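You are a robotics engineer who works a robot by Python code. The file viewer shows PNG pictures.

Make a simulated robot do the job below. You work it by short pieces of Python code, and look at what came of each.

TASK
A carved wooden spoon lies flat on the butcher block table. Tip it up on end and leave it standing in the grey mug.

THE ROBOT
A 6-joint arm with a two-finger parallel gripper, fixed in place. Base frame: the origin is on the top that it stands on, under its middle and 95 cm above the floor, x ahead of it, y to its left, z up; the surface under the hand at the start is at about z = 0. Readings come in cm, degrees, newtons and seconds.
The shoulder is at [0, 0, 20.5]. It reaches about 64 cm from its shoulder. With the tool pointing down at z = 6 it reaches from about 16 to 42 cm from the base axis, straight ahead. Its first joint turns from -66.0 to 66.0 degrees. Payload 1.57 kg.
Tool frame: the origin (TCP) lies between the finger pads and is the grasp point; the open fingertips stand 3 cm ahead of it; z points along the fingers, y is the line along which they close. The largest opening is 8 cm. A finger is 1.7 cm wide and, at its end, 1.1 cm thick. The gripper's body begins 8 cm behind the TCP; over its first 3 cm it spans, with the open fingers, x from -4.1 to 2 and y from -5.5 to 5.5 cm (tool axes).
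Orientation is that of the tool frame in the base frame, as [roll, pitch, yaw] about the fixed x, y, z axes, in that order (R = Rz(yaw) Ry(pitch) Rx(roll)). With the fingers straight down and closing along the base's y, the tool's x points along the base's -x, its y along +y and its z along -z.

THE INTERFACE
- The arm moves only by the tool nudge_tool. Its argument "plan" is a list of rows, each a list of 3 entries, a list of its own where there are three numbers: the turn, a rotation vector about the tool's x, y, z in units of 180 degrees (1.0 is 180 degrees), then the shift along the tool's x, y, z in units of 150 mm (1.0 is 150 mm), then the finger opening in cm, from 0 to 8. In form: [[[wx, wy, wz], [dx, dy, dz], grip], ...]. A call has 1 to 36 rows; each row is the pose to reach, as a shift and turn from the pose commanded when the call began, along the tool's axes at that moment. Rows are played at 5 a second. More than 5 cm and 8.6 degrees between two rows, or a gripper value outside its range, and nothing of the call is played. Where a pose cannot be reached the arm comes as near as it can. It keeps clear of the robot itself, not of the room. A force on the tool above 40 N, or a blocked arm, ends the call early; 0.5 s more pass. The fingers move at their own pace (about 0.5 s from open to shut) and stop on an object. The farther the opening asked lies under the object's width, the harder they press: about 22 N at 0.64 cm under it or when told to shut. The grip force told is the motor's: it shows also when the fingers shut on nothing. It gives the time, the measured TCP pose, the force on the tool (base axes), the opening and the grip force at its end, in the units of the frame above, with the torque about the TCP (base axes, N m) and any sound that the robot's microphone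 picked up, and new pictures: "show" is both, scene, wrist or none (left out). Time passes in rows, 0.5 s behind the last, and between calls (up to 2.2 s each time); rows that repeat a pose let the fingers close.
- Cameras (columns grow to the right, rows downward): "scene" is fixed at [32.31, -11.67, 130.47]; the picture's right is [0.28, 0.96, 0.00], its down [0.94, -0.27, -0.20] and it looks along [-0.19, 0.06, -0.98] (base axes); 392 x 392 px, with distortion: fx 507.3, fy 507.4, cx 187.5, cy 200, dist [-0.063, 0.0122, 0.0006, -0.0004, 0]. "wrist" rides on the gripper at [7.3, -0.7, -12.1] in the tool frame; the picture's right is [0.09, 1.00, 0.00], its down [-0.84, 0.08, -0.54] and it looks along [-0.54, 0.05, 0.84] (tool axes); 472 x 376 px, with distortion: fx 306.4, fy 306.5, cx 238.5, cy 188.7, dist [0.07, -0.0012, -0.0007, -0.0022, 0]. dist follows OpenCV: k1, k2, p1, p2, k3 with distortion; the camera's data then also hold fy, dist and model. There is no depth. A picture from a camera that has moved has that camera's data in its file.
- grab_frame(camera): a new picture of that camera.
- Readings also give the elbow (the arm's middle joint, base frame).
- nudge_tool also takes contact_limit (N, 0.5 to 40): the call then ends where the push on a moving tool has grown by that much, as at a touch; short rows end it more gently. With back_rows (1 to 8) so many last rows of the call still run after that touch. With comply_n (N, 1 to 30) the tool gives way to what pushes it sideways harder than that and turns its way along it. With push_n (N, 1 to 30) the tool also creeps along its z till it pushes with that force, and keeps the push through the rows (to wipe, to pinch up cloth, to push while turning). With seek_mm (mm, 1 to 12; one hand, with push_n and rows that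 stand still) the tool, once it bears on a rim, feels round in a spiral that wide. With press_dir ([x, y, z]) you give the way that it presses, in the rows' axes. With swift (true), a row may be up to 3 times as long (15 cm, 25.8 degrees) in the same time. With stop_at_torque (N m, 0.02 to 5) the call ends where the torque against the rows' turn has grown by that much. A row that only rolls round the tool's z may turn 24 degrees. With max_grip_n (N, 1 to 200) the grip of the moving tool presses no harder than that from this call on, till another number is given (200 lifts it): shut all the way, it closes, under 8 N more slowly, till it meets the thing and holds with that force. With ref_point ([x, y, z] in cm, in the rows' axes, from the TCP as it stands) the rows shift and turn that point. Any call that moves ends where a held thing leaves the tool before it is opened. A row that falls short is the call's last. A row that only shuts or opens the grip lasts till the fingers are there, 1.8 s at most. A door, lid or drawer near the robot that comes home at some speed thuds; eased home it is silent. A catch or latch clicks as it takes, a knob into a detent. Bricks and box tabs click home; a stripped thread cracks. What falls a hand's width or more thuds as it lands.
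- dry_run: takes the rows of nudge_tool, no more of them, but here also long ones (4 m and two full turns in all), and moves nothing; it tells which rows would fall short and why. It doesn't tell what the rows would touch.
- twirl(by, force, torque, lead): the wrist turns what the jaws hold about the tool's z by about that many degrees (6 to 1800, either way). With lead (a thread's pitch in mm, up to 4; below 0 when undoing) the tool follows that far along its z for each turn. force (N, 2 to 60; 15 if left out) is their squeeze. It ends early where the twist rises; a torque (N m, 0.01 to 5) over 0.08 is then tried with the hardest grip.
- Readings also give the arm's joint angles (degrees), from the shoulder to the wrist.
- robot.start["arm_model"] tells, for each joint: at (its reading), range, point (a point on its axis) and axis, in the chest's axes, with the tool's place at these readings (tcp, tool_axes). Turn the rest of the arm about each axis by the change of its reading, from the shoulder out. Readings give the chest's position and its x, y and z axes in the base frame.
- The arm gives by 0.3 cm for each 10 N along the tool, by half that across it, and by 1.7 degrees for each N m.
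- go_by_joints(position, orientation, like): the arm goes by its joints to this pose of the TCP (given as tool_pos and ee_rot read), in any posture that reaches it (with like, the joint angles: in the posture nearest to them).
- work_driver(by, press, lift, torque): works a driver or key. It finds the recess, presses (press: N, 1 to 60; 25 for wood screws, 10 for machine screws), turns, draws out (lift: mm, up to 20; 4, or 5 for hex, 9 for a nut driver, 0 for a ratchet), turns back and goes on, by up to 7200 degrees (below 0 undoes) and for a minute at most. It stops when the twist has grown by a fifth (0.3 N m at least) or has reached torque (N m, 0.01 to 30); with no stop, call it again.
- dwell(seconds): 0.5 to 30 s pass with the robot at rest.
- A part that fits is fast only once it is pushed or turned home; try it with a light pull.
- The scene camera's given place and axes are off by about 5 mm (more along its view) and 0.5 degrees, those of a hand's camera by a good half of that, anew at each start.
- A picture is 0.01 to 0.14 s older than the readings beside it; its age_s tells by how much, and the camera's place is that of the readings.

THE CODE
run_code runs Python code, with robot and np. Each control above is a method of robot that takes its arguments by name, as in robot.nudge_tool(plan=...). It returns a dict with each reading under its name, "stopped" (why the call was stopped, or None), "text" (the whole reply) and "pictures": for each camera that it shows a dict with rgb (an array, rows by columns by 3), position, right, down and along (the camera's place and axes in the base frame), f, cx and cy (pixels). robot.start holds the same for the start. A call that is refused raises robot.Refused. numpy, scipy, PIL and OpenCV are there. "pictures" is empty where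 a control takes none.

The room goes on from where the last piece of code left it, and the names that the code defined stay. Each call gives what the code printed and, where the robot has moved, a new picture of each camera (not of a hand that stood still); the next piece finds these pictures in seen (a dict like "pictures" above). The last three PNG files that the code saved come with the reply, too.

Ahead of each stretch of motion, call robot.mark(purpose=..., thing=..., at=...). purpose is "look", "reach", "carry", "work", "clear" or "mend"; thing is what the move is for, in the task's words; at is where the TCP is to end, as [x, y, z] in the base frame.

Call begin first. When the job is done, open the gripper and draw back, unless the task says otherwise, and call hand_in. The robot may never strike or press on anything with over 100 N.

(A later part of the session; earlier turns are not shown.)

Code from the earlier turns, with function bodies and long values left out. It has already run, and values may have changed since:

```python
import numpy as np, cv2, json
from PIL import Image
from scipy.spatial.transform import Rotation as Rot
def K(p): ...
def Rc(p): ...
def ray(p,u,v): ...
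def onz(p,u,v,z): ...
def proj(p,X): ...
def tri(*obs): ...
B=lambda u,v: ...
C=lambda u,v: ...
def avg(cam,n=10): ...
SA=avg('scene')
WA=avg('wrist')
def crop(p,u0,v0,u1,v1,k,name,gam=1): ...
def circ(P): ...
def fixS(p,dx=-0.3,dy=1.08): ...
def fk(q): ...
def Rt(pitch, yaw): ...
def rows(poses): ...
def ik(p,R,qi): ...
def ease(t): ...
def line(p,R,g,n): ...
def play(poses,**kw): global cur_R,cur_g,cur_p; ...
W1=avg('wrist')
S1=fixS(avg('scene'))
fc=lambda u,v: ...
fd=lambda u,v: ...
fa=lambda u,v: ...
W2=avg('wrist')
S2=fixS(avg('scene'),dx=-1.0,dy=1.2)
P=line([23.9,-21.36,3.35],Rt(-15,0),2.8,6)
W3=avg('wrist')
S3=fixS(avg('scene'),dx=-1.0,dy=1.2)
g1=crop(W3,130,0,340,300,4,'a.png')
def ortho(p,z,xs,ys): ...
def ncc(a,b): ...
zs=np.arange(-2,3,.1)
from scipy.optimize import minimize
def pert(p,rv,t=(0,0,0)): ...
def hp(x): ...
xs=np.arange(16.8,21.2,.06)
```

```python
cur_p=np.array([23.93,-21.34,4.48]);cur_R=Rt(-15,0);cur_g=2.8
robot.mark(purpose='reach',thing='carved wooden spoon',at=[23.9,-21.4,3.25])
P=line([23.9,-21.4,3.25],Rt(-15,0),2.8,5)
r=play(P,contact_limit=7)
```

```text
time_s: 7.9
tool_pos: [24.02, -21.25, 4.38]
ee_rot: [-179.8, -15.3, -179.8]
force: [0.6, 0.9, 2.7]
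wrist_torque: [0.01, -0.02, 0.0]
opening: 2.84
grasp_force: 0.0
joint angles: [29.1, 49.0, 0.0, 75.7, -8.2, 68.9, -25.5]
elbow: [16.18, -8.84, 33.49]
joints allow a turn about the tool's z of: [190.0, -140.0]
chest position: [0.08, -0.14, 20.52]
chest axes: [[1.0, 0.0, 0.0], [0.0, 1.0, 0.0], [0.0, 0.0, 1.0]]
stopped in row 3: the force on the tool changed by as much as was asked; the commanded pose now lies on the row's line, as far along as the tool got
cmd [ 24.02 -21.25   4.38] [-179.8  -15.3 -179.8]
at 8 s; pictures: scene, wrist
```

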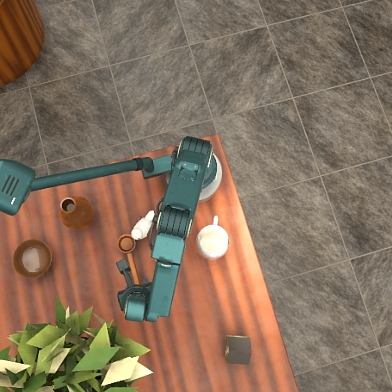

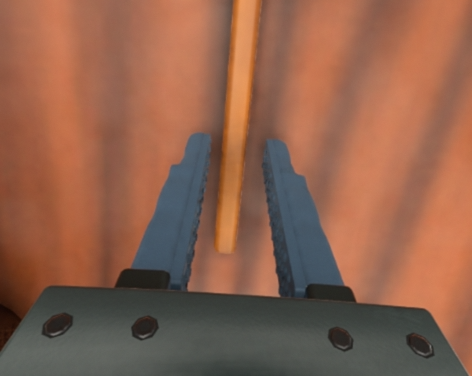

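```python
W4=avg('wrist',16);S4=fixS(avg('scene'),dx=-1.0,dy=1.2)
g3=crop(W4,170,100,310,210,8,'a.png')
xs2=np.arange(15.5,31,.03);ys2=np.arange(-28,-14.5,.03)
def align(A,Bp,z=0):
    def cost(v):
        c=0
        for ys in (np.arange(-19,-10,.06),np.arange(-32,-24,.06)):
            a=hp(ortho(A,z,xs,ys));b=hp(ortho(pert(Bp,[v[0],0,v[1]],[0,v[2],v[3]]),z,xs,ys));c-=(a*b).sum()/np.sqrt((a*a).sum()*(b*b).sum())
        return c
    o=minimize(cost,np.zeros(4),method='Nelder-Mead',options=dict(initial_simplex=np.r_[[np.zeros(4)],np.eye(4)*.2],xatol=.01,fatol=1e-5));v=o.x;print(v,o.fun)
    return pert(Bp,[v[0],0,v[1]],[0,v[2],v[3]])
WAa=align(W4,WA);W1a=align(W4,W1);W2a=align(W4,W2)
ims=[ortho(p,0,xs2,ys2) for p in (WAa,W2a,W4)]
Image.fromarray(np.clip(np.hstack(ims),0,255).astype(np.uint8)).save('b.png')
yy=np.arange(-23.2,-19.6,.1)
print(yy)
for p in (WAa,W1a,W2a,W4):
    o=ortho(p,0,np.arange(18,21,.05),yy).mean(0);print(p['position']);print((o[:,0]-o[:,2]).round().astype(int));print(o[:,1].round().astype(int))
g4=crop(WA,110,110,370,220,5,'c.png')
```

```text
[-0.34  0.67 -0.   -0.04] -0.9905132055282593
[ 0.19 -3.11 -0.12 -0.18] -1.072357177734375
[-2.41 -2.97  0.87  0.24] -1.024338960647583
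[-23.2 -23.1 -23.  -22.9 -22.8 -22.7 -22.6 -22.5 -22.4 -22.3 -22.2 -22.1
 -22.  -21.9 -21.8 -21.7 -21.6 -21.5 -21.4 -21.3 -21.2 -21.1 -21.  -20.9
 -20.8 -20.7 -20.6 -20.5 -20.4 -20.3 -20.2 -20.1 -20.  -19.9 -19.8 -19.7]
[ 12.76 -11.47  40.19]
[ 82  77  72  67  63  60  59  64  81 106 131 145 148 146 145 145 145 146
 147 148 146 137 120 100  83  74  72  73  74  75  75  74  73  72  70  67]
[112 109 106 103 100  98  95  92  96 114 134 147 158 162 162 161 161 161
 161 157 142 118  90  73  77  85  88  90  93  96  99 102 103 104 104 103]
[ 17.42 -16.04  34.23]
[ 83  78  73  69  65  61  59  59  64  78 100 123 137 141 140 139 140 141
 143 145 148 148 139 121  99  84  77  75  75  75  74  72  70  68  66  64]
[116 113 111 108 106 103 100  98  98 102 113 121 134 150 158 160 161 161
 162 161 158 146 121  95  80  84  90  92  94  97  99 101 103 103 103 103]
[ 20.14 -21.08  21.18]
[ 78  74  69  65  60  57  54  51  48  44  44  59  94 126 135 133 131 130
 131 133 134 136 139 144 144 126  93  70  64  66  67  67  66  64  63  61]
[107 105 103 101 100  98  95  93  89  85  80  79  90 100 115 136 149 151
 150 150 150 149 148 139 121 101  89  82  83  86  90  93  95  95  95  95]
[ 20.28 -21.84  18.06]
[ 75  70  66  61  57  53  48  44  40  39  62 112 136 138 133 131 132 133
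 134 134 135 138 146 146 117  77  62  63  66  68  67  65  64  63  60  58]
[107 105 103 101  99  96  93  88  84  78  78  95 103 124 149 153 152 151
 151 150 150 148 133 114  93  84  81  84  89  93  95  97  98  98  97  96]
at 8 s; pictures: a.png, b.png, c.png
```

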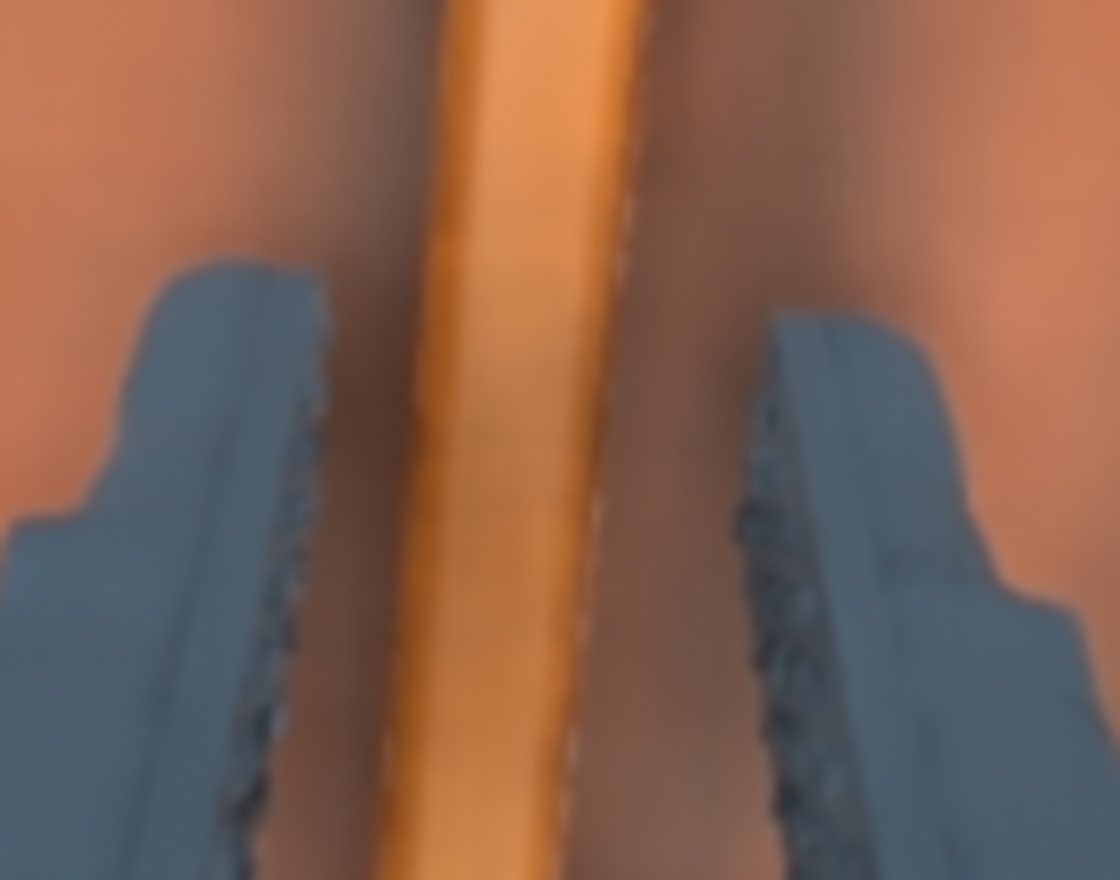

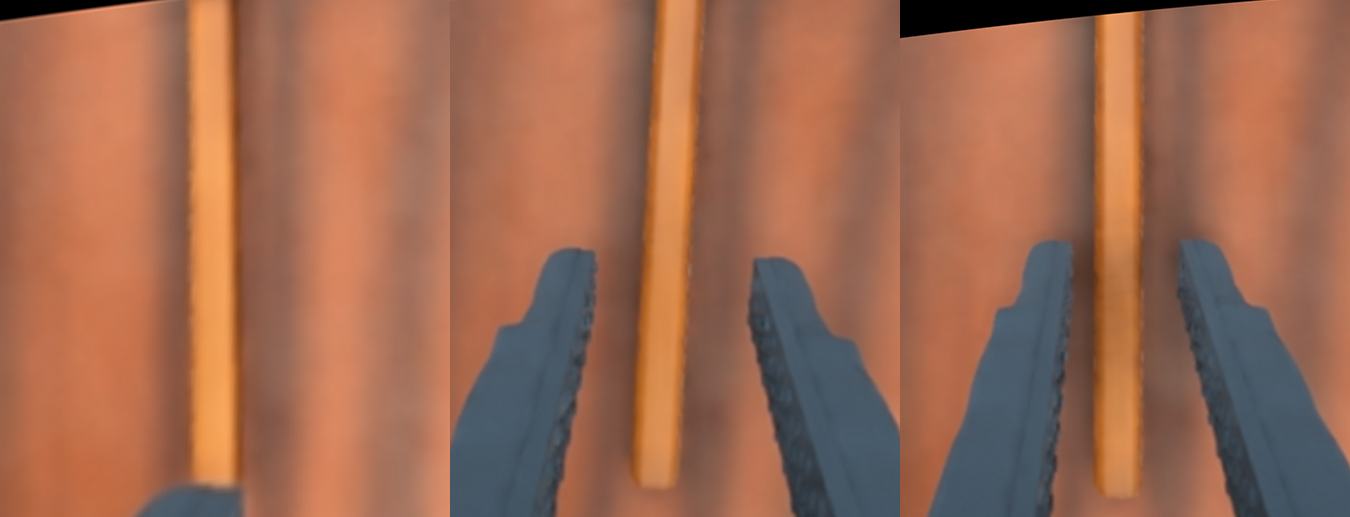

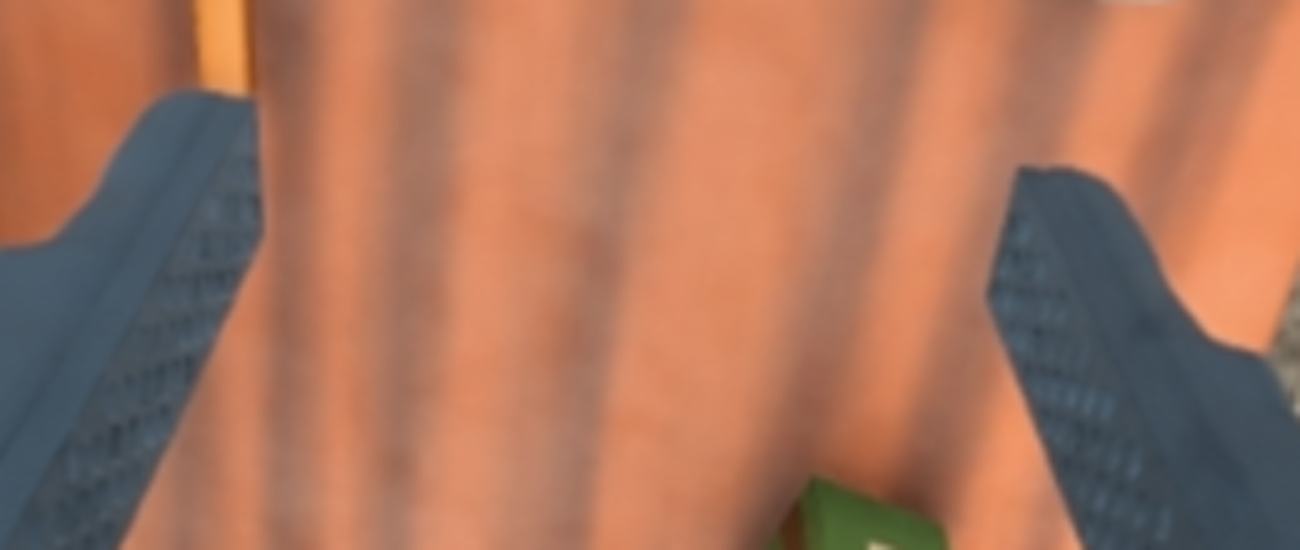

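```python
xs=np.arange(17.8,21.6,.06)
WAa=align(W4,WA);W1a=align(W4,W1);W2a=align(W4,W2)
xs2=np.arange(18,28,.015);ys2=np.arange(-26.5,-16.5,.015)
o4=ortho(W4,0,xs2,ys2);oa=ortho(WAa,0,xs2,ys2)
ra=(o4.sum(2)/oa.sum(2));ra/=np.median(ra[:100])
cm=cv2.applyColorMap(np.clip((ra-.55)/.5*255,0,255).astype(np.uint8),cv2.COLORMAP_JET)[...,::-1]
Image.fromarray(np.hstack([np.clip(o4*1.3,0,255).astype(np.uint8),cm])).save('a.png')
for p in (WAa,W1a,W2a,W4):
    o=ortho(p,0,np.arange(18,21,.05),yy).mean(0);print(p['position']);print((o[:,0]-o[:,2]).round().astype(int));print(o[:,1].round().astype(int))
g5=crop(S4,105,245,185,335,12,'b.png')
d=np.abs(S4['rgb'].astype(int)-SA['rgb'].astype(int)).sum(2)
Image.fromarray(np.clip(d*3,0,255).astype(np.uint8)).resize((980,980)).save('c.png')
print(fk(np.array(r['joint angles']))[0])
```

```text
[ 1.82  0.44 -1.5   0.36] -1.9020917415618896
[ 0.3   0.84 -0.32 -0.02] -1.900877833366394
[-0.2   0.62  0.05  0.04] -1.8803619146347046
[ 12.76 -12.97  40.59]
[ 82  77  72  67  63  60  59  64  81 107 132 145 148 146 145 145 145 146
 147 148 146 136 118  98  82  74  72  73  74  75  75  74  73  71  69  67]
[112 109 106 103 100  98  95  92  96 114 134 148 158 162 162 161 161 161
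 161 156 140 115  87  73  78  85  88  90  93  97  99 102 103 104 104 103]
[ 17.42 -16.24  34.39]
[ 82  77  72  68  64  60  58  57  62  76 100 124 137 140 138 138 138 140
 141 143 146 148 141 123 101  84  77  75  75  75  73  72  70  68  66  64]
[116 113 111 108 106 103 100  98  97 101 113 120 135 152 159 160 160 160
 160 160 157 144 123  95  79  84  90  92  94  96 100 102 103 103 103 103]
[ 20.14 -21.9   20.98]
[ 77  72  68  63  59  56  53  50  46  43  44  69 112 135 136 131 129 130
 131 133 135 136 140 147 142 111  77  65  66  67  67  66  65  64  62  60]
[107 105 103 101  99  97  95  92  88  83  79  80  95 104 124 146 150 150
 150 150 149 148 146 130 112  95  84  82  85  88  92  94  95  95  95  94]
[ 20.28 -21.84  18.06]
[ 75  70  66  61  57  53  48  44  40  39  62 112 136 138 133 131 132 133
 134 134 135 138 146 146 117  77  62  63  66  68  67  65  64  63  60  58]
[107 105 103 101  99  96  93  88  84  78  78  95 103 124 149 153 152 151
 151 150 150 148 133 114  93  84  81  84  89  93  95  97  98  98  97  96]
[ 24.09 -21.35   4.4 ]
at 8 s; pictures: a.png, b.png, c.png
```

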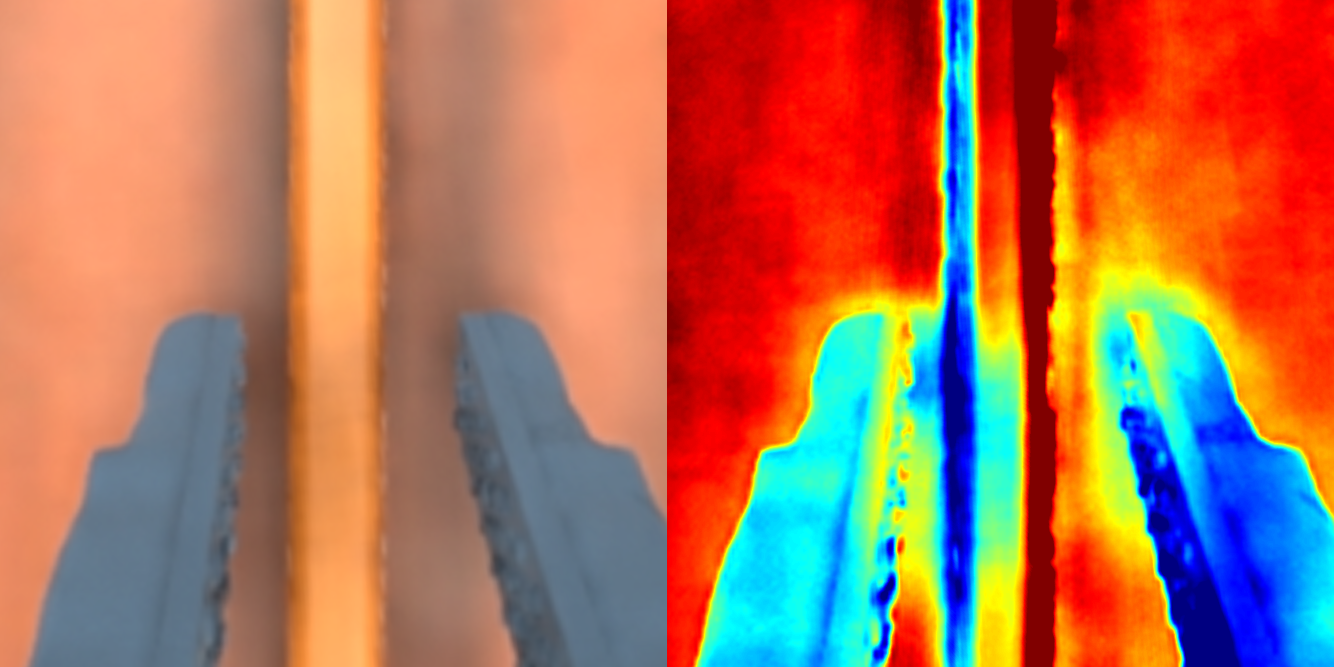

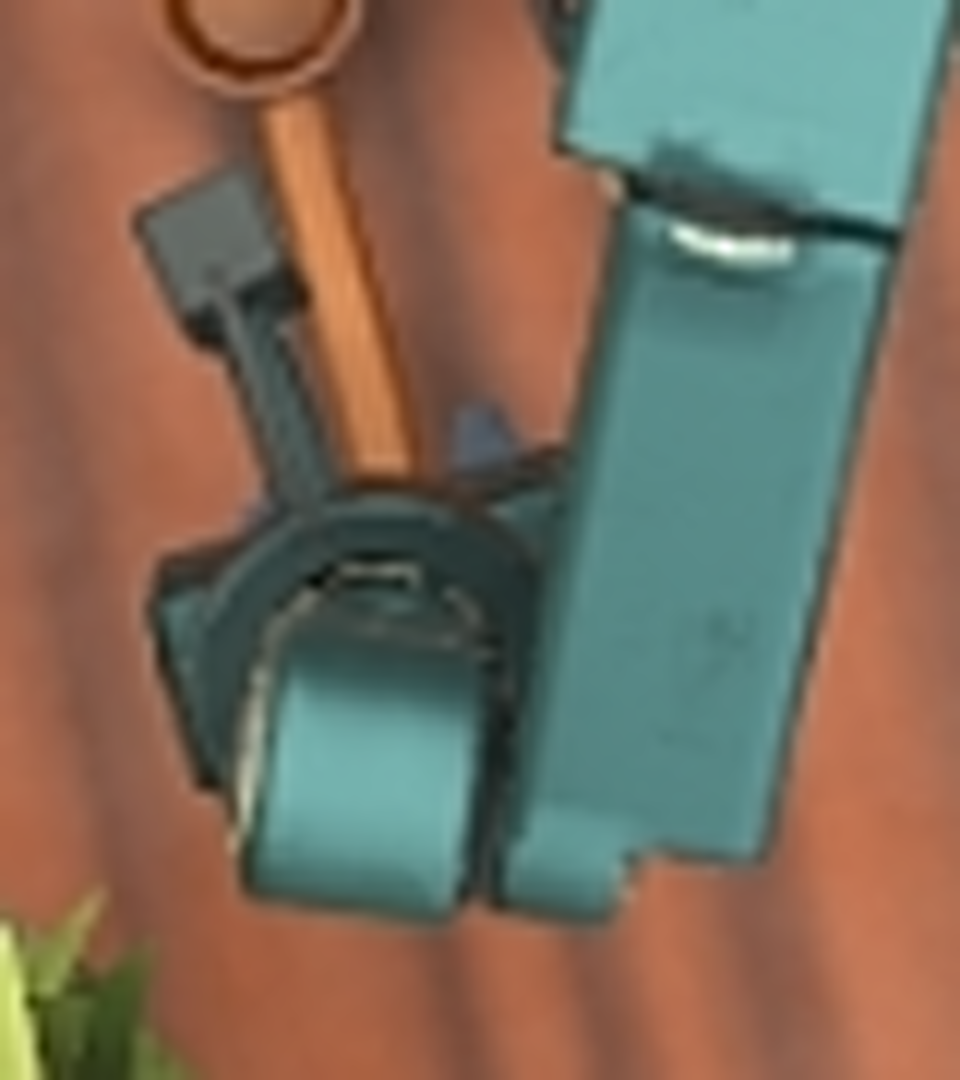

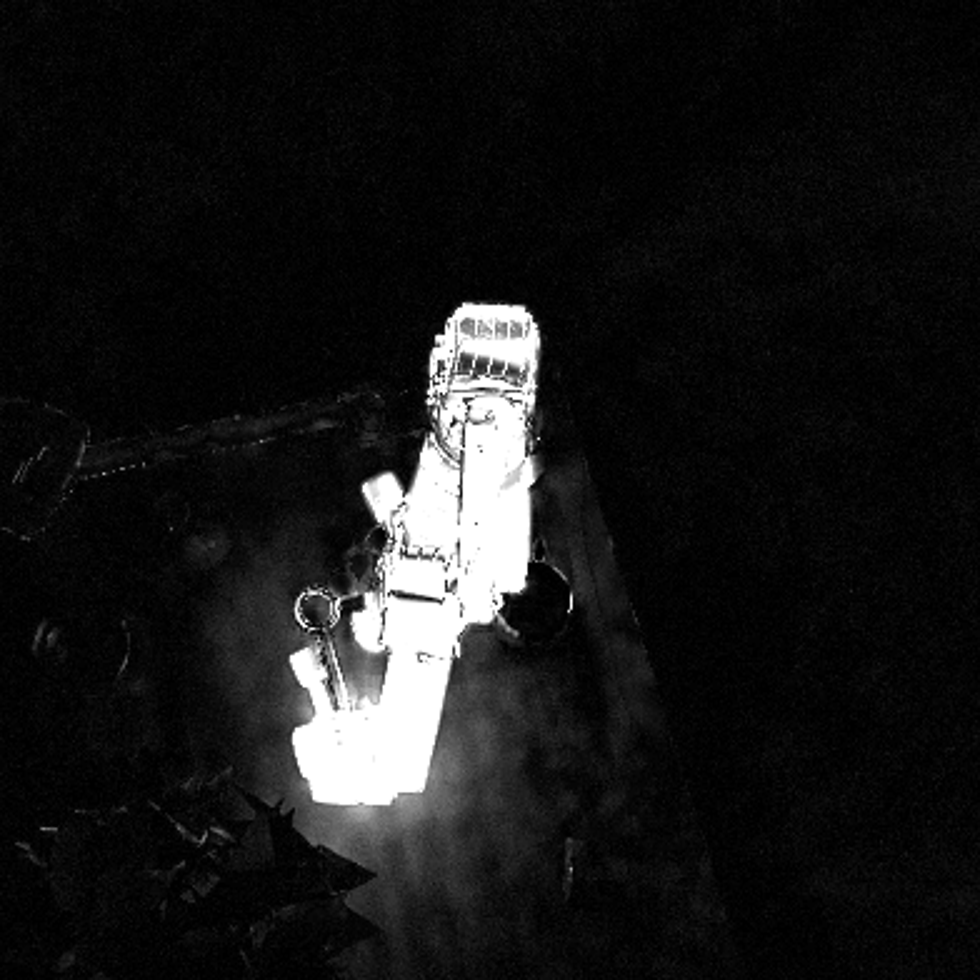

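```python
L=[SA,S1,S2,S3,S4]
ims=[]
for a,b in zip(L,L[1:]):
    d=(b['rgb'].astype(int)-a['rgb'].astype(int))[215:320,105:160]
    ims.append(cv2.resize(np.clip(128+d*4,0,255).astype(np.uint8),None,fx=6,fy=6,interpolation=cv2.INTER_NEAREST))
Image.fromarray(np.hstack(ims)).save('a.png')
ims=[cv2.resize(a['rgb'][225:270,110:150],None,fx=8,fy=8,interpolation=cv2.INTER_CUBIC) for a in L]
Image.fromarray(np.hstack(ims)).save('b.png')
d=W4['rgb'].astype(int)-W3['rgb'].astype(int)
Image.fromarray(np.clip(128+d*4,0,255).astype(np.uint8)).resize((944,752)).save('c.png')
```

```text
at 8 s; pictures: a.png, b.png, c.png
```

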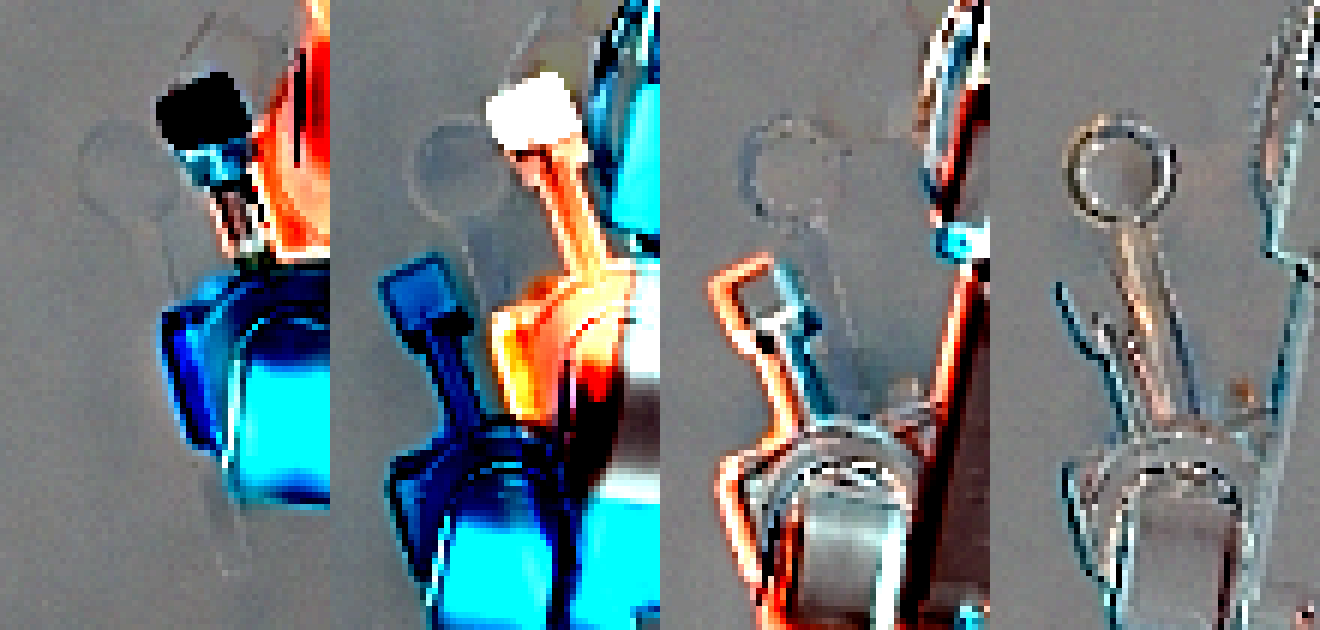

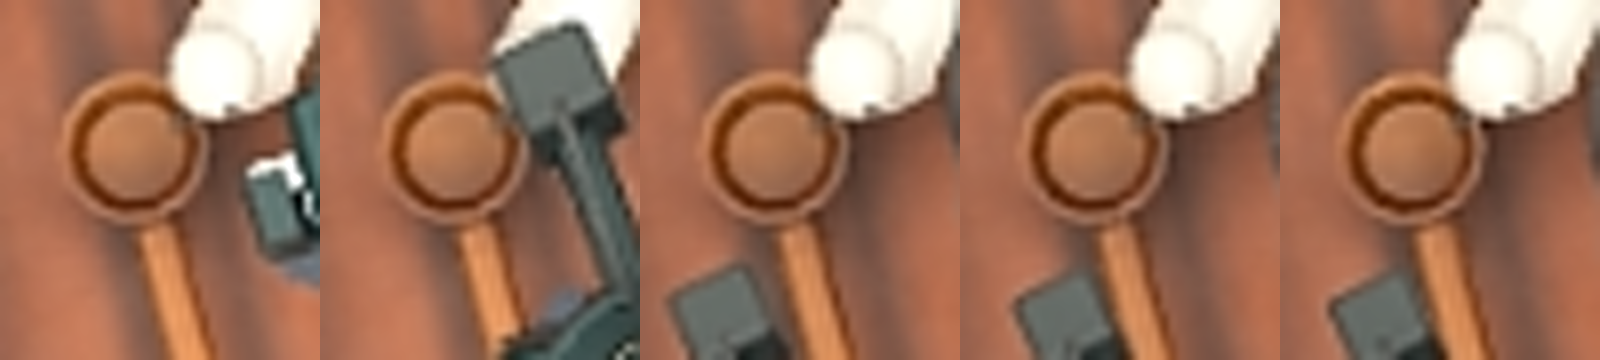

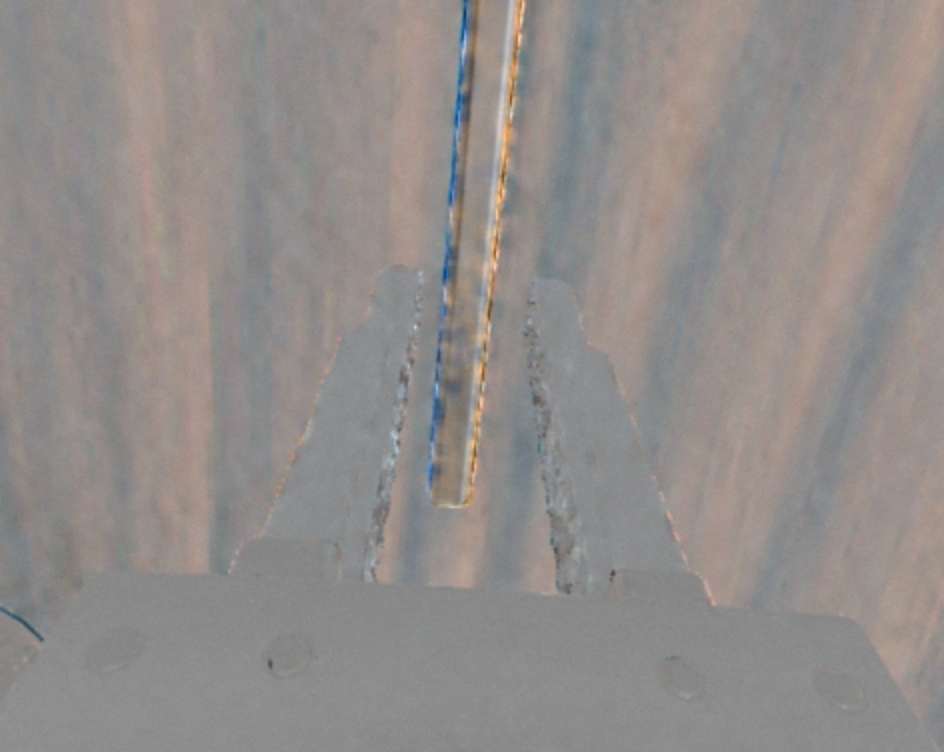

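```python
cur_p=np.array([23.93,-21.345,4.38]);cur_R=Rt(-15,0);cur_g=2.8
robot.mark(purpose='mend',thing='carved wooden spoon',at=[23.9,-21.4,3.3])
Rg=Rt(-15,0)
P=[([23.93,-21.36,4.75],Rg,2.8),([23.93,-21.38,4.9],Rg,3.6),([23.92,-21.4,4.9],Rg,6.2),([23.92,-21.42,4.75],Rg,6.2),([23.9,-21.42,4.4],Rg,6.2),([23.9,-21.42,4.05],Rg,6.2),([23.9,-21.42,3.75],Rg,6.2),([23.9,-21.42,3.5],Rg,6.2),([23.9,-21.42,3.35],Rg,6.2)]
r=play(P,contact_limit=6)
```

```text
time_s: 10.4
tool_pos: [23.82, -21.38, 3.42]
ee_rot: [179.9, -15.4, 179.9]
force: [-0.5, -0.4, 0.7]
wrist_torque: [0.0, 0.0, 0.02]
opening: 6.22
grasp_force: 0.0
joint angles: [29.5, 50.3, 0.0, 76.2, -8.0, 67.1, -25.4]
elbow: [16.46, -9.45, 33.24]
joints allow a turn about the tool's z of: [190.0, -140.0]
chest position: [0.08, -0.14, 20.52]
chest axes: [[1.0, 0.0, 0.0], [0.0, 1.0, 0.0], [0.0, 0.0, 1.0]]
cmd [ 23.9  -21.42   3.35] [180. -15. 180.]
at 10 s; pictures: scene, wrist
```

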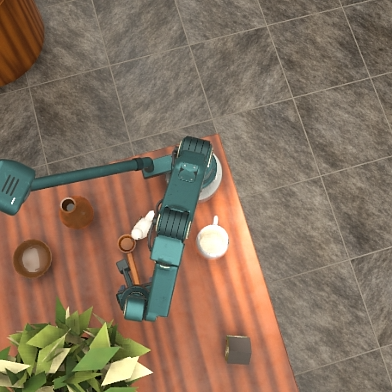

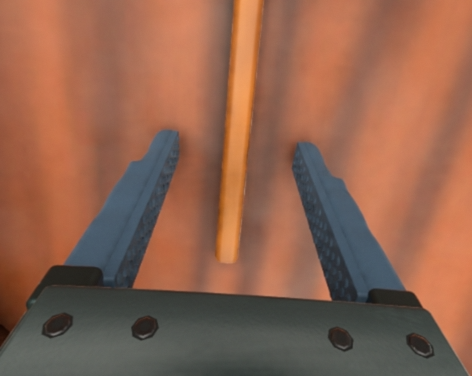

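```python
W5=avg('wrist',4)
robot.mark(purpose='reach',thing='carved wooden spoon',at=[23.9,-21.4,3.35])
r=play([(cur_p,Rg,0.0)],max_grip_n=20)
W6=avg('wrist',6)
Image.fromarray(np.hstack([cv2.resize(p['rgb'][0:300,150:330],None,fx=4,fy=4,interpolation=cv2.INTER_CUBIC) for p in (W5,W6)])).save('a.png')
```

```text
time_s: 11.4
tool_pos: [23.81, -21.38, 3.39]
ee_rot: [179.9, -15.4, 179.9]
force: [0.4, -0.3, 0.0]
mean force: [0.22, -0.06, 0.01]
wrist_torque: [0.0, 0.02, 0.05]
opening: 2.93
grasp_force: 21.7
joint angles: [29.5, 50.4, 0.0, 76.2, -8.0, 67.0, -25.4]
elbow: [16.46, -9.45, 33.24]
joints allow a turn about the tool's z of: [190.0, -140.0]
chest position: [0.08, -0.14, 20.52]
chest axes: [[1.0, 0.0, 0.0], [0.0, 1.0, 0.0], [0.0, 0.0, 1.0]]
cmd [ 23.9  -21.42   3.35] [180. -15. 180.]
at 11 s; pictures: scene, wrist, a.png
```

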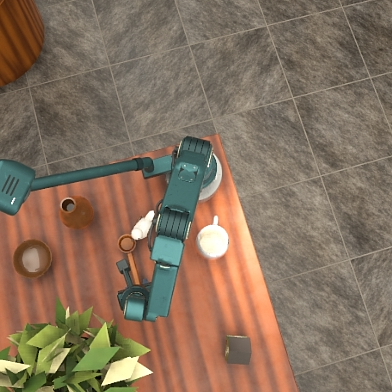

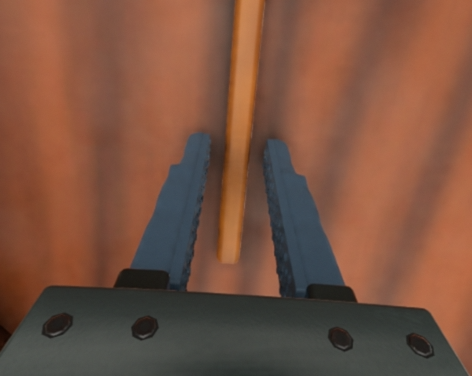

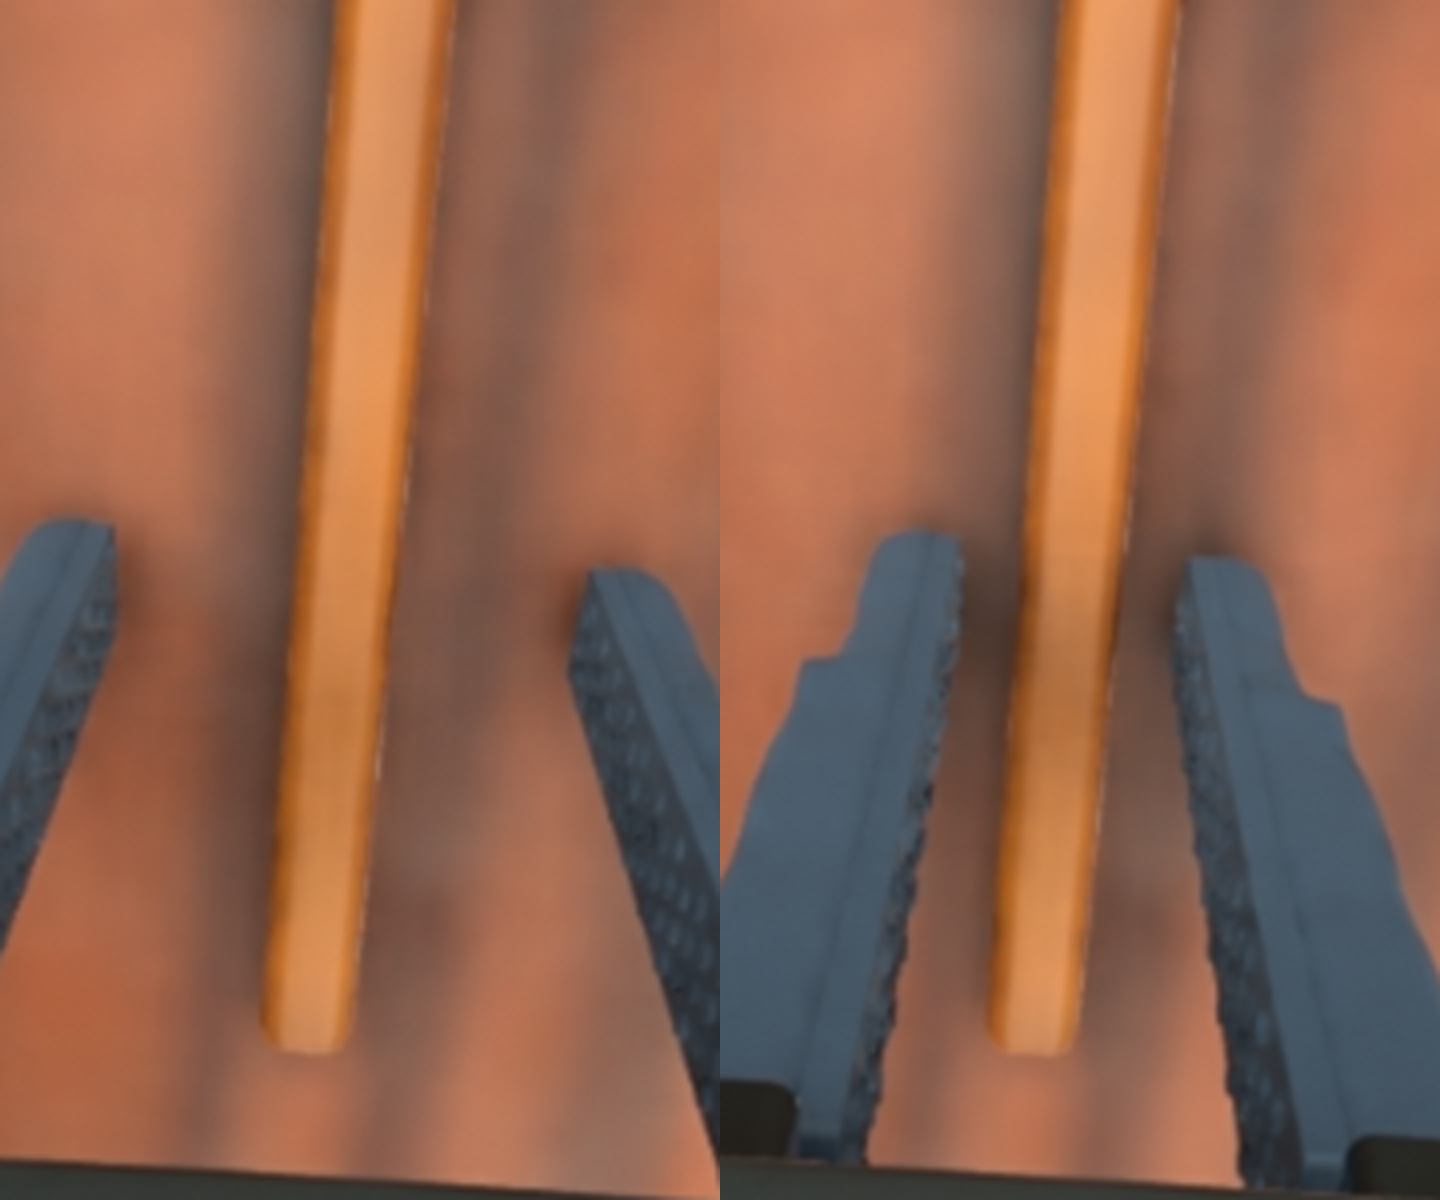

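```python
from scipy.interpolate import PchipInterpolator as PC
pg=np.array([23.85,-21.4,3.38]);Rgm=Rt(-15.2,0)
bc=Rgm.T@(np.array([12.45,-21.35,0.95])-pg); tipT=Rgm.T@(np.array([29.8,-21.35,0.45])-pg); piv=Rgm.T@(np.array([22.5,-21.38,1.3])-pg)
print(bc,tipT,piv)
mug=np.array([18.6,-0.45])
Rf=Rt(68,68);pf=np.r_[mug,13.2]-Rf@bc;print(pf)
keys=np.array([[23.9,-21.42,3.35,-15,0],[24.6,-21.3,8.0,-2,0],[25.0,-19.5,14.5,20,8],[23.8,-13.5,21.0,43,30],[21,-6,24.8,60,53],[*pf,68,68]])
sp=PC([0,1,2,3,4,5],keys)
q=np.array(r['joint angles'])
for t in np.arange(0,5.01,.25):
    k=sp(t);R=Rt(k[3],k[4]);q,e=ik(k[:3],R,q);print(t,k,'bowl',k[:3]+R@bc,'wr',fk(q)[2][5],q.round(),round(e,2))
```

```text
[10.36  0.05  5.33] [-6.51  0.05  1.27] [0.76 0.02 2.36]
[18.25 -1.45 24.81]
0.0 [ 23.9  -21.42   3.35 -15.     0.  ] bowl [ 12.51 -21.37   0.88] wr [ 29.44 -21.42  24.02] [ 30.  50.   0.  77.  -8.  66. -25.] 0.0
0.25 [ 24.11 -21.41   4.35 -12.54   0.  ] bowl [ 12.83 -21.36   1.39] wr [ 28.75 -21.41  25.24] [ 30.  47.   0.  79.  -7.  65. -27.] 0.0
0.5 [ 24.29 -21.39   5.46  -9.48   0.  ] bowl [ 13.19 -21.34   1.91] wr [ 27.82 -21.39  26.57] [ 31.  43.   0.  81.  -5.  63. -28.] 0.0
0.75 [ 24.46 -21.35   6.69  -5.93   0.  ] bowl [ 13.6  -21.3    2.45] wr [ 26.67 -21.35  27.97] [ 32.  40.   0.  84.  -4.  61. -30.] 0.0
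1.0 [ 24.6 -21.3   8.   -2.    0. ] bowl [ 14.06 -21.25   3.03] wr [ 25.35 -21.3   29.39] [ 33.  35.   0.  87.  -1.  59. -32.] 0.0
1.25 [ 24.73 -21.12   9.47   2.68   0.7 ] bowl [ 14.63 -21.19   3.66] wr [ 23.73 -21.13  30.85] [ 34.  31.   0.  90.   2.  57. -36.] 0.0
1.5 [ 24.86 -20.72  11.12   8.23   2.53] bowl [ 15.38 -21.09   4.35] wr [ 21.8  -20.85  32.29] [ 36.  26.   0.  93.   6.  55. -42.] 0.0
1.75 [ 24.96 -20.16  12.82  14.17   5.1 ] bowl [ 16.25 -20.89   5.12] wr [ 19.74 -20.63  33.57] [ 38.  21.   0.  96.  12.  53. -50.] 0.0
2.0 [ 25.  -19.5  14.5  20.    8. ] bowl [ 17.16 -20.55   5.94] wr [ 17.75 -20.52  34.61] [ 41.  16.   0.  98.  19.  54. -58.] 0.0
2.25 [ 24.89 -18.49  16.2   25.84  12.03] bowl [ 18.03 -19.9    6.89] wr [ 15.76 -20.43  35.46] [ 44.  13.   0.  99.  26.  56. -69.] 0.0
2.5 [ 24.61 -16.99  17.96  31.87  17.66] bowl [ 18.89 -18.76   7.96] wr [ 13.84 -20.41  36.13] [ 48.   9.   0. 100.  33.  61. -80.] 0.0
2.75 [ 24.22 -15.25  19.61  37.71  23.95] bowl [ 19.69 -17.2    9.06] wr [ 12.25 -20.56  36.54] [ 52.   7.   0. 100.  40.  67. -90.] 0.0
3.0 [ 23.8 -13.5  21.   43.   30. ] bowl [ 20.36 -15.43  10.03] wr [ 11.15 -20.8   36.65] [ 55.   7.   0. 100.  45.  74. -98.] 0.0
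3.25 [ 23.26 -11.66  22.27  47.9   35.91] bowl [ 20.8  -13.37  11.  ] wr [ 10.39 -20.97  36.61] [  57.    6.    0.  101.   49.   81. -104.] 0.0
3.5 [22.54 -9.62 23.5  52.58 42.04] bowl [ 20.97 -10.97  12.03] wr [  9.91 -21.    36.49] [  59.    6.    0.  101.   51.   88. -110.] 0.0
3.75 [21.75 -7.66 24.43 56.73 47.91] bowl [20.89 -8.53 12.84] wr [  9.75 -20.93  36.16] [  59.    6.    0.  102.   53.   94. -114.] 0.0
4.0 [21.  -6.  24.8 60.  53. ] bowl [20.62 -6.42 13.16] wr [  9.84 -20.8   35.49] [  59.    6.    0.  103.   54.   98. -118.] 0.0
4.25 [20.31 -4.64 24.8  62.62 57.38] bowl [20.25 -4.64 13.15] wr [ 10.06 -20.64  34.64] [  58.    7.    0.  105.   55.  101. -122.] 0.0
4.5 [19.62 -3.4  24.81 64.92 61.39] bowl [19.78 -2.99 13.16] wr [ 10.33 -20.42  33.87] [  57.    8.    0.  107.   55.  103. -125.] 0.0
4.75 [18.93 -2.33 24.81 66.77 64.96] bowl [19.23 -1.57 13.18] wr [ 10.6  -20.15  33.24] [  56.    8.    0.  108.   54.  105. -128.] 0.0
5.0 [18.25 -1.45 24.81 68.   68.  ] bowl [18.6  -0.45 13.2 ] wr [ 10.81 -19.85  32.82] [  55.    8.    0.  109.   54.  106. -130.] 0.0
at 11 s; pictures: none, as the robot has not moved
```

```python
keys=np.array([[23.9,-21.42,3.35,-15,0],[25.7,-21.6,7.6,-3,0],[26.2,-19.6,14.3,20,8],[24.6,-13.3,21.0,43,30],[21.5,-5.8,24.8,60,54],[*pf,68,68]])
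sp=PC([0,1,2,3,4,5],keys)
def seg(t0,t1,n,g=0.0):
    out=[]
    for i in range(1,n+1):
        k=sp(t0+(t1-t0)*ease(i/n));out.append((k[:3],Rt(k[3],k[4]),g))
    return out
PA=seg(0,2,10);PB=seg(2,5,19)
print(robot.dry_run(plan=rows(PA+PB))['text'])
print(max(np.degrees(Rot.from_matrix(a[1].T@b[1]).magnitude()) for a,b in zip(PA+PB,(PA+PB)[1:])))
robot.mark(purpose='carry',thing='carved wooden spoon',at=pf.round(1).tolist())
r=play(PA)
W7=avg('wrist',6);S7=fixS(avg('scene',6),dx=-1.0,dy=1.2)
Image.fromarray(np.hstack([cv2.resize(p['rgb'][0:300,150:330],None,fx=4,fy=4,interpolation=cv2.INTER_CUBIC) for p in (W6,W7)])).save('a.png')
g2=crop(S7,70,160,240,330,7,'b.png')
```

```text
every row is in reach
7.8539862619078935
time_s: 13.9
tool_pos: [26.28, -19.62, 14.41]
ee_rot: [180.0, 19.8, -172.2]
force: [0.2, -0.5, -0.1]
wrist_torque: [0.0, -0.02, 0.02]
opening: 2.93
grasp_force: 21.8
joint angles: [39.4, 18.9, 0.0, 94.6, 18.0, 54.2, -56.2]
elbow: [7.4, -6.06, 41.02]
joints allow a turn about the tool's z of: [230.0, -110.0]
chest position: [0.08, -0.14, 20.52]
chest axes: [[1.0, 0.0, 0.0], [0.0, 1.0, 0.0], [0.0, 0.0, 1.0]]
cmd [ 26.2 -19.6  14.3] [ 180.   20. -172.]
at 14 s; pictures: scene, wrist, a.png, b.png
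```

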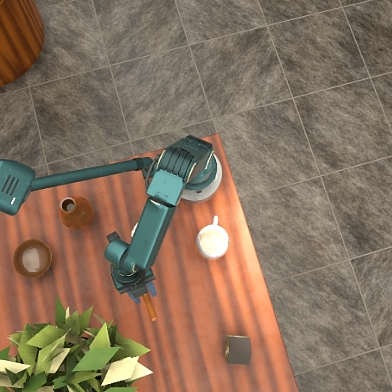

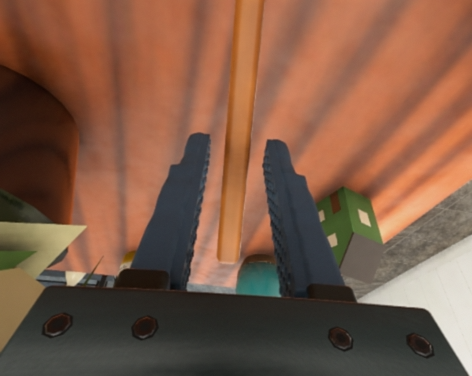

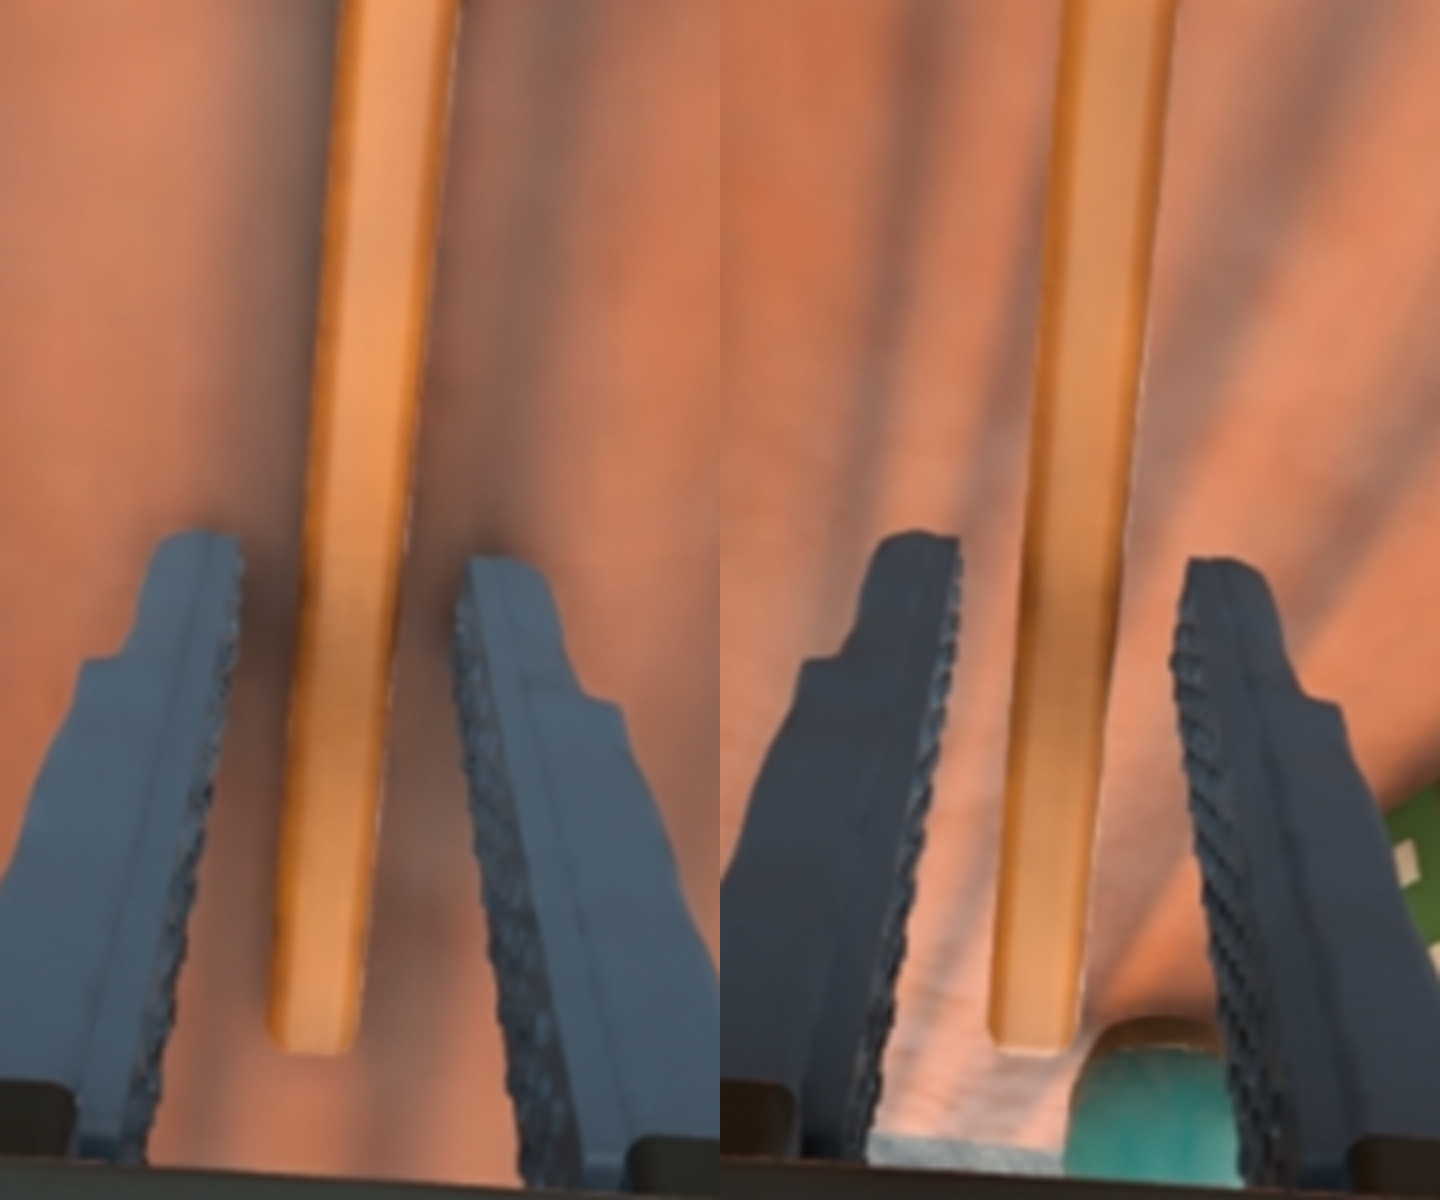

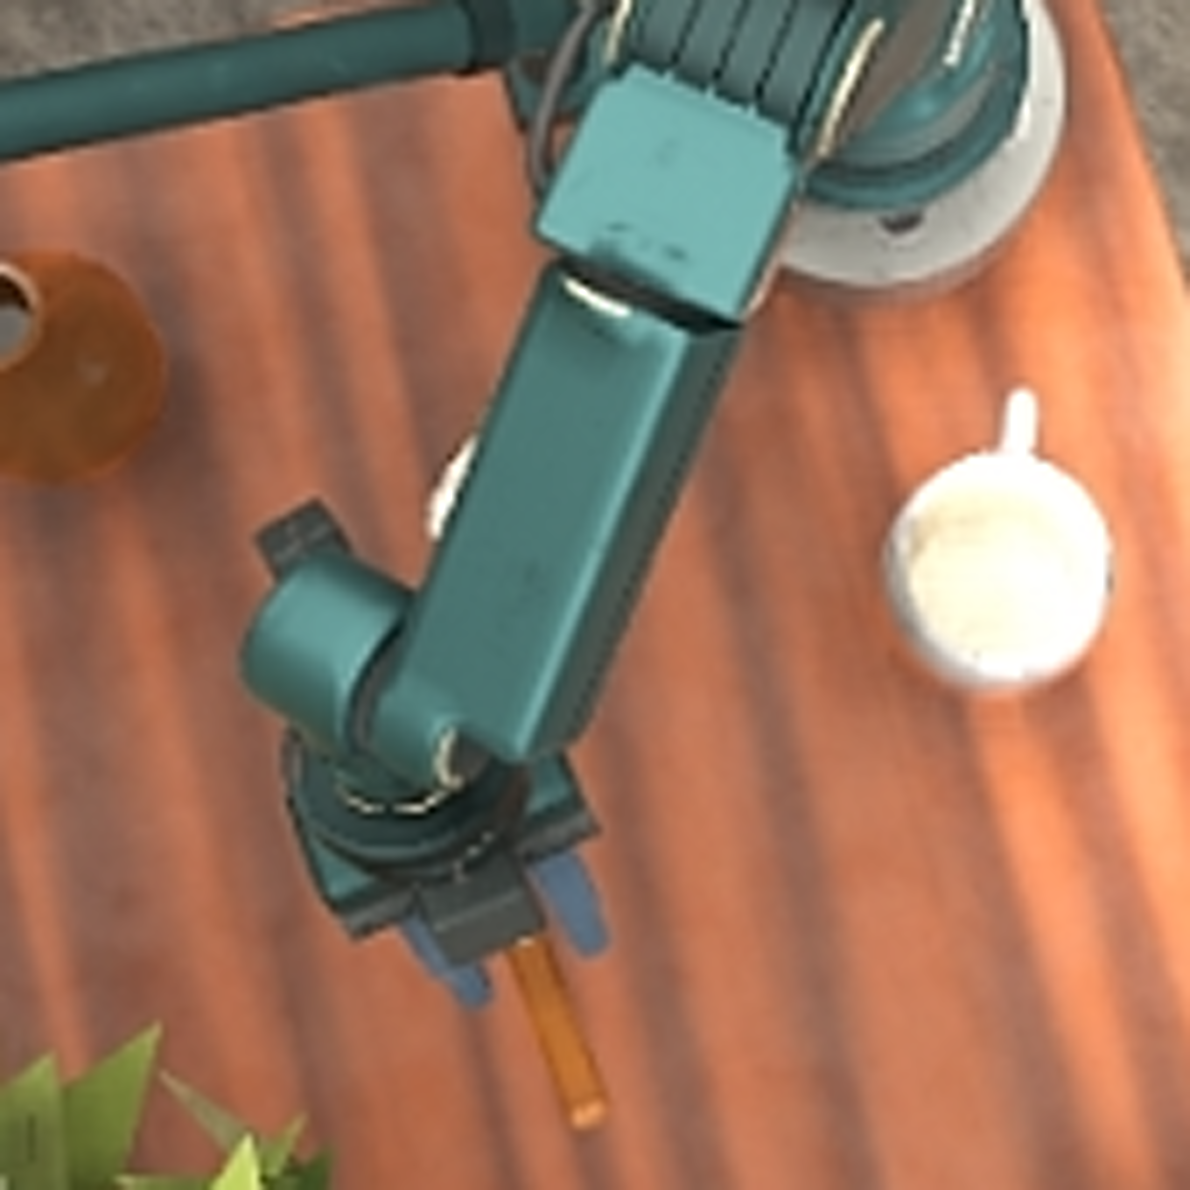

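```python
robot.mark(purpose='carry',thing='carved wooden spoon',at=pf.round(1).tolist())
r=play(PB)
W8=avg('wrist',6);S8=fixS(avg('scene',8),dx=-1.0,dy=1.2)
Image.fromarray(np.hstack([cv2.resize(p['rgb'][0:300,150:330],None,fx=4,fy=4,interpolation=cv2.INTER_CUBIC) for p in (W6,W8)])).save('a.png')
def overlay(p,box,k,name,curves):
    u0,v0,u1,v1=box
    im=cv2.resize(p['rgb'][v0:v1,u0:u1],None,fx=k,fy=k,interpolation=cv2.INTER_CUBIC).copy()
    for c,col in curves:
        uv=((proj(p,c)-[u0,v0]+.5)*k-.5).round().astype(np.int32);cv2.polylines(im,[uv],False,col,1,cv2.LINE_AA)
    Image.fromarray(im).save(name)
th=np.linspace(0,2*np.pi,40)
ring=lambda c,r_,z:np.c_[c[0]+r_*np.cos(th),c[1]+r_*np.sin(th),np.full(40,z)]
bowlT=(ring([12.5,-21.35],2.37,1.8)-pg)@Rgm;floorT=(ring([12.45,-21.35],1.8,0)-pg)@Rgm
hT=(np.array([[14.8,-22.05,.4],[29.8,-22.05,.4],[29.8,-20.65,.4],[14.8,-20.65,.4]])-pg)@Rgm
def curves(r):
    Rm=Rot.from_euler('xyz',r['ee_rot'],degrees=True).as_matrix();pm=np.array(r['tool_pos'])
    return [(ring(mug,3.32,8.3),(0,0,255))]+[(pm+c@Rm.T,(0,160,0)) for c in (bowlT,floorT,hT)]
overlay(S8,(175,205,250,275),14,'b.png',curves(r))
```

```text
time_s: 18.1
tool_pos: [18.47, -1.27, 24.92]
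ee_rot: [179.3, 67.7, -112.7]
force: [-0.2, -0.3, 0.3]
wrist_torque: [0.0, -0.03, 0.01]
opening: 2.93
grasp_force: 22.0
joint angles: [54.8, 8.2, 0.0, 109.0, 53.9, 105.9, -128.7]
elbow: [3.35, -4.19, 42.34]
joints allow a turn about the tool's z of: [300.0, -40.0]
chest position: [0.08, -0.14, 20.52]
chest axes: [[1.0, 0.0, 0.0], [0.0, 1.0, 0.0], [0.0, 0.0, 1.0]]
cmd [18.25 -1.45 24.81] [-180.   68. -112.]
at 18 s; pictures: scene, wrist, a.png, b.png
```

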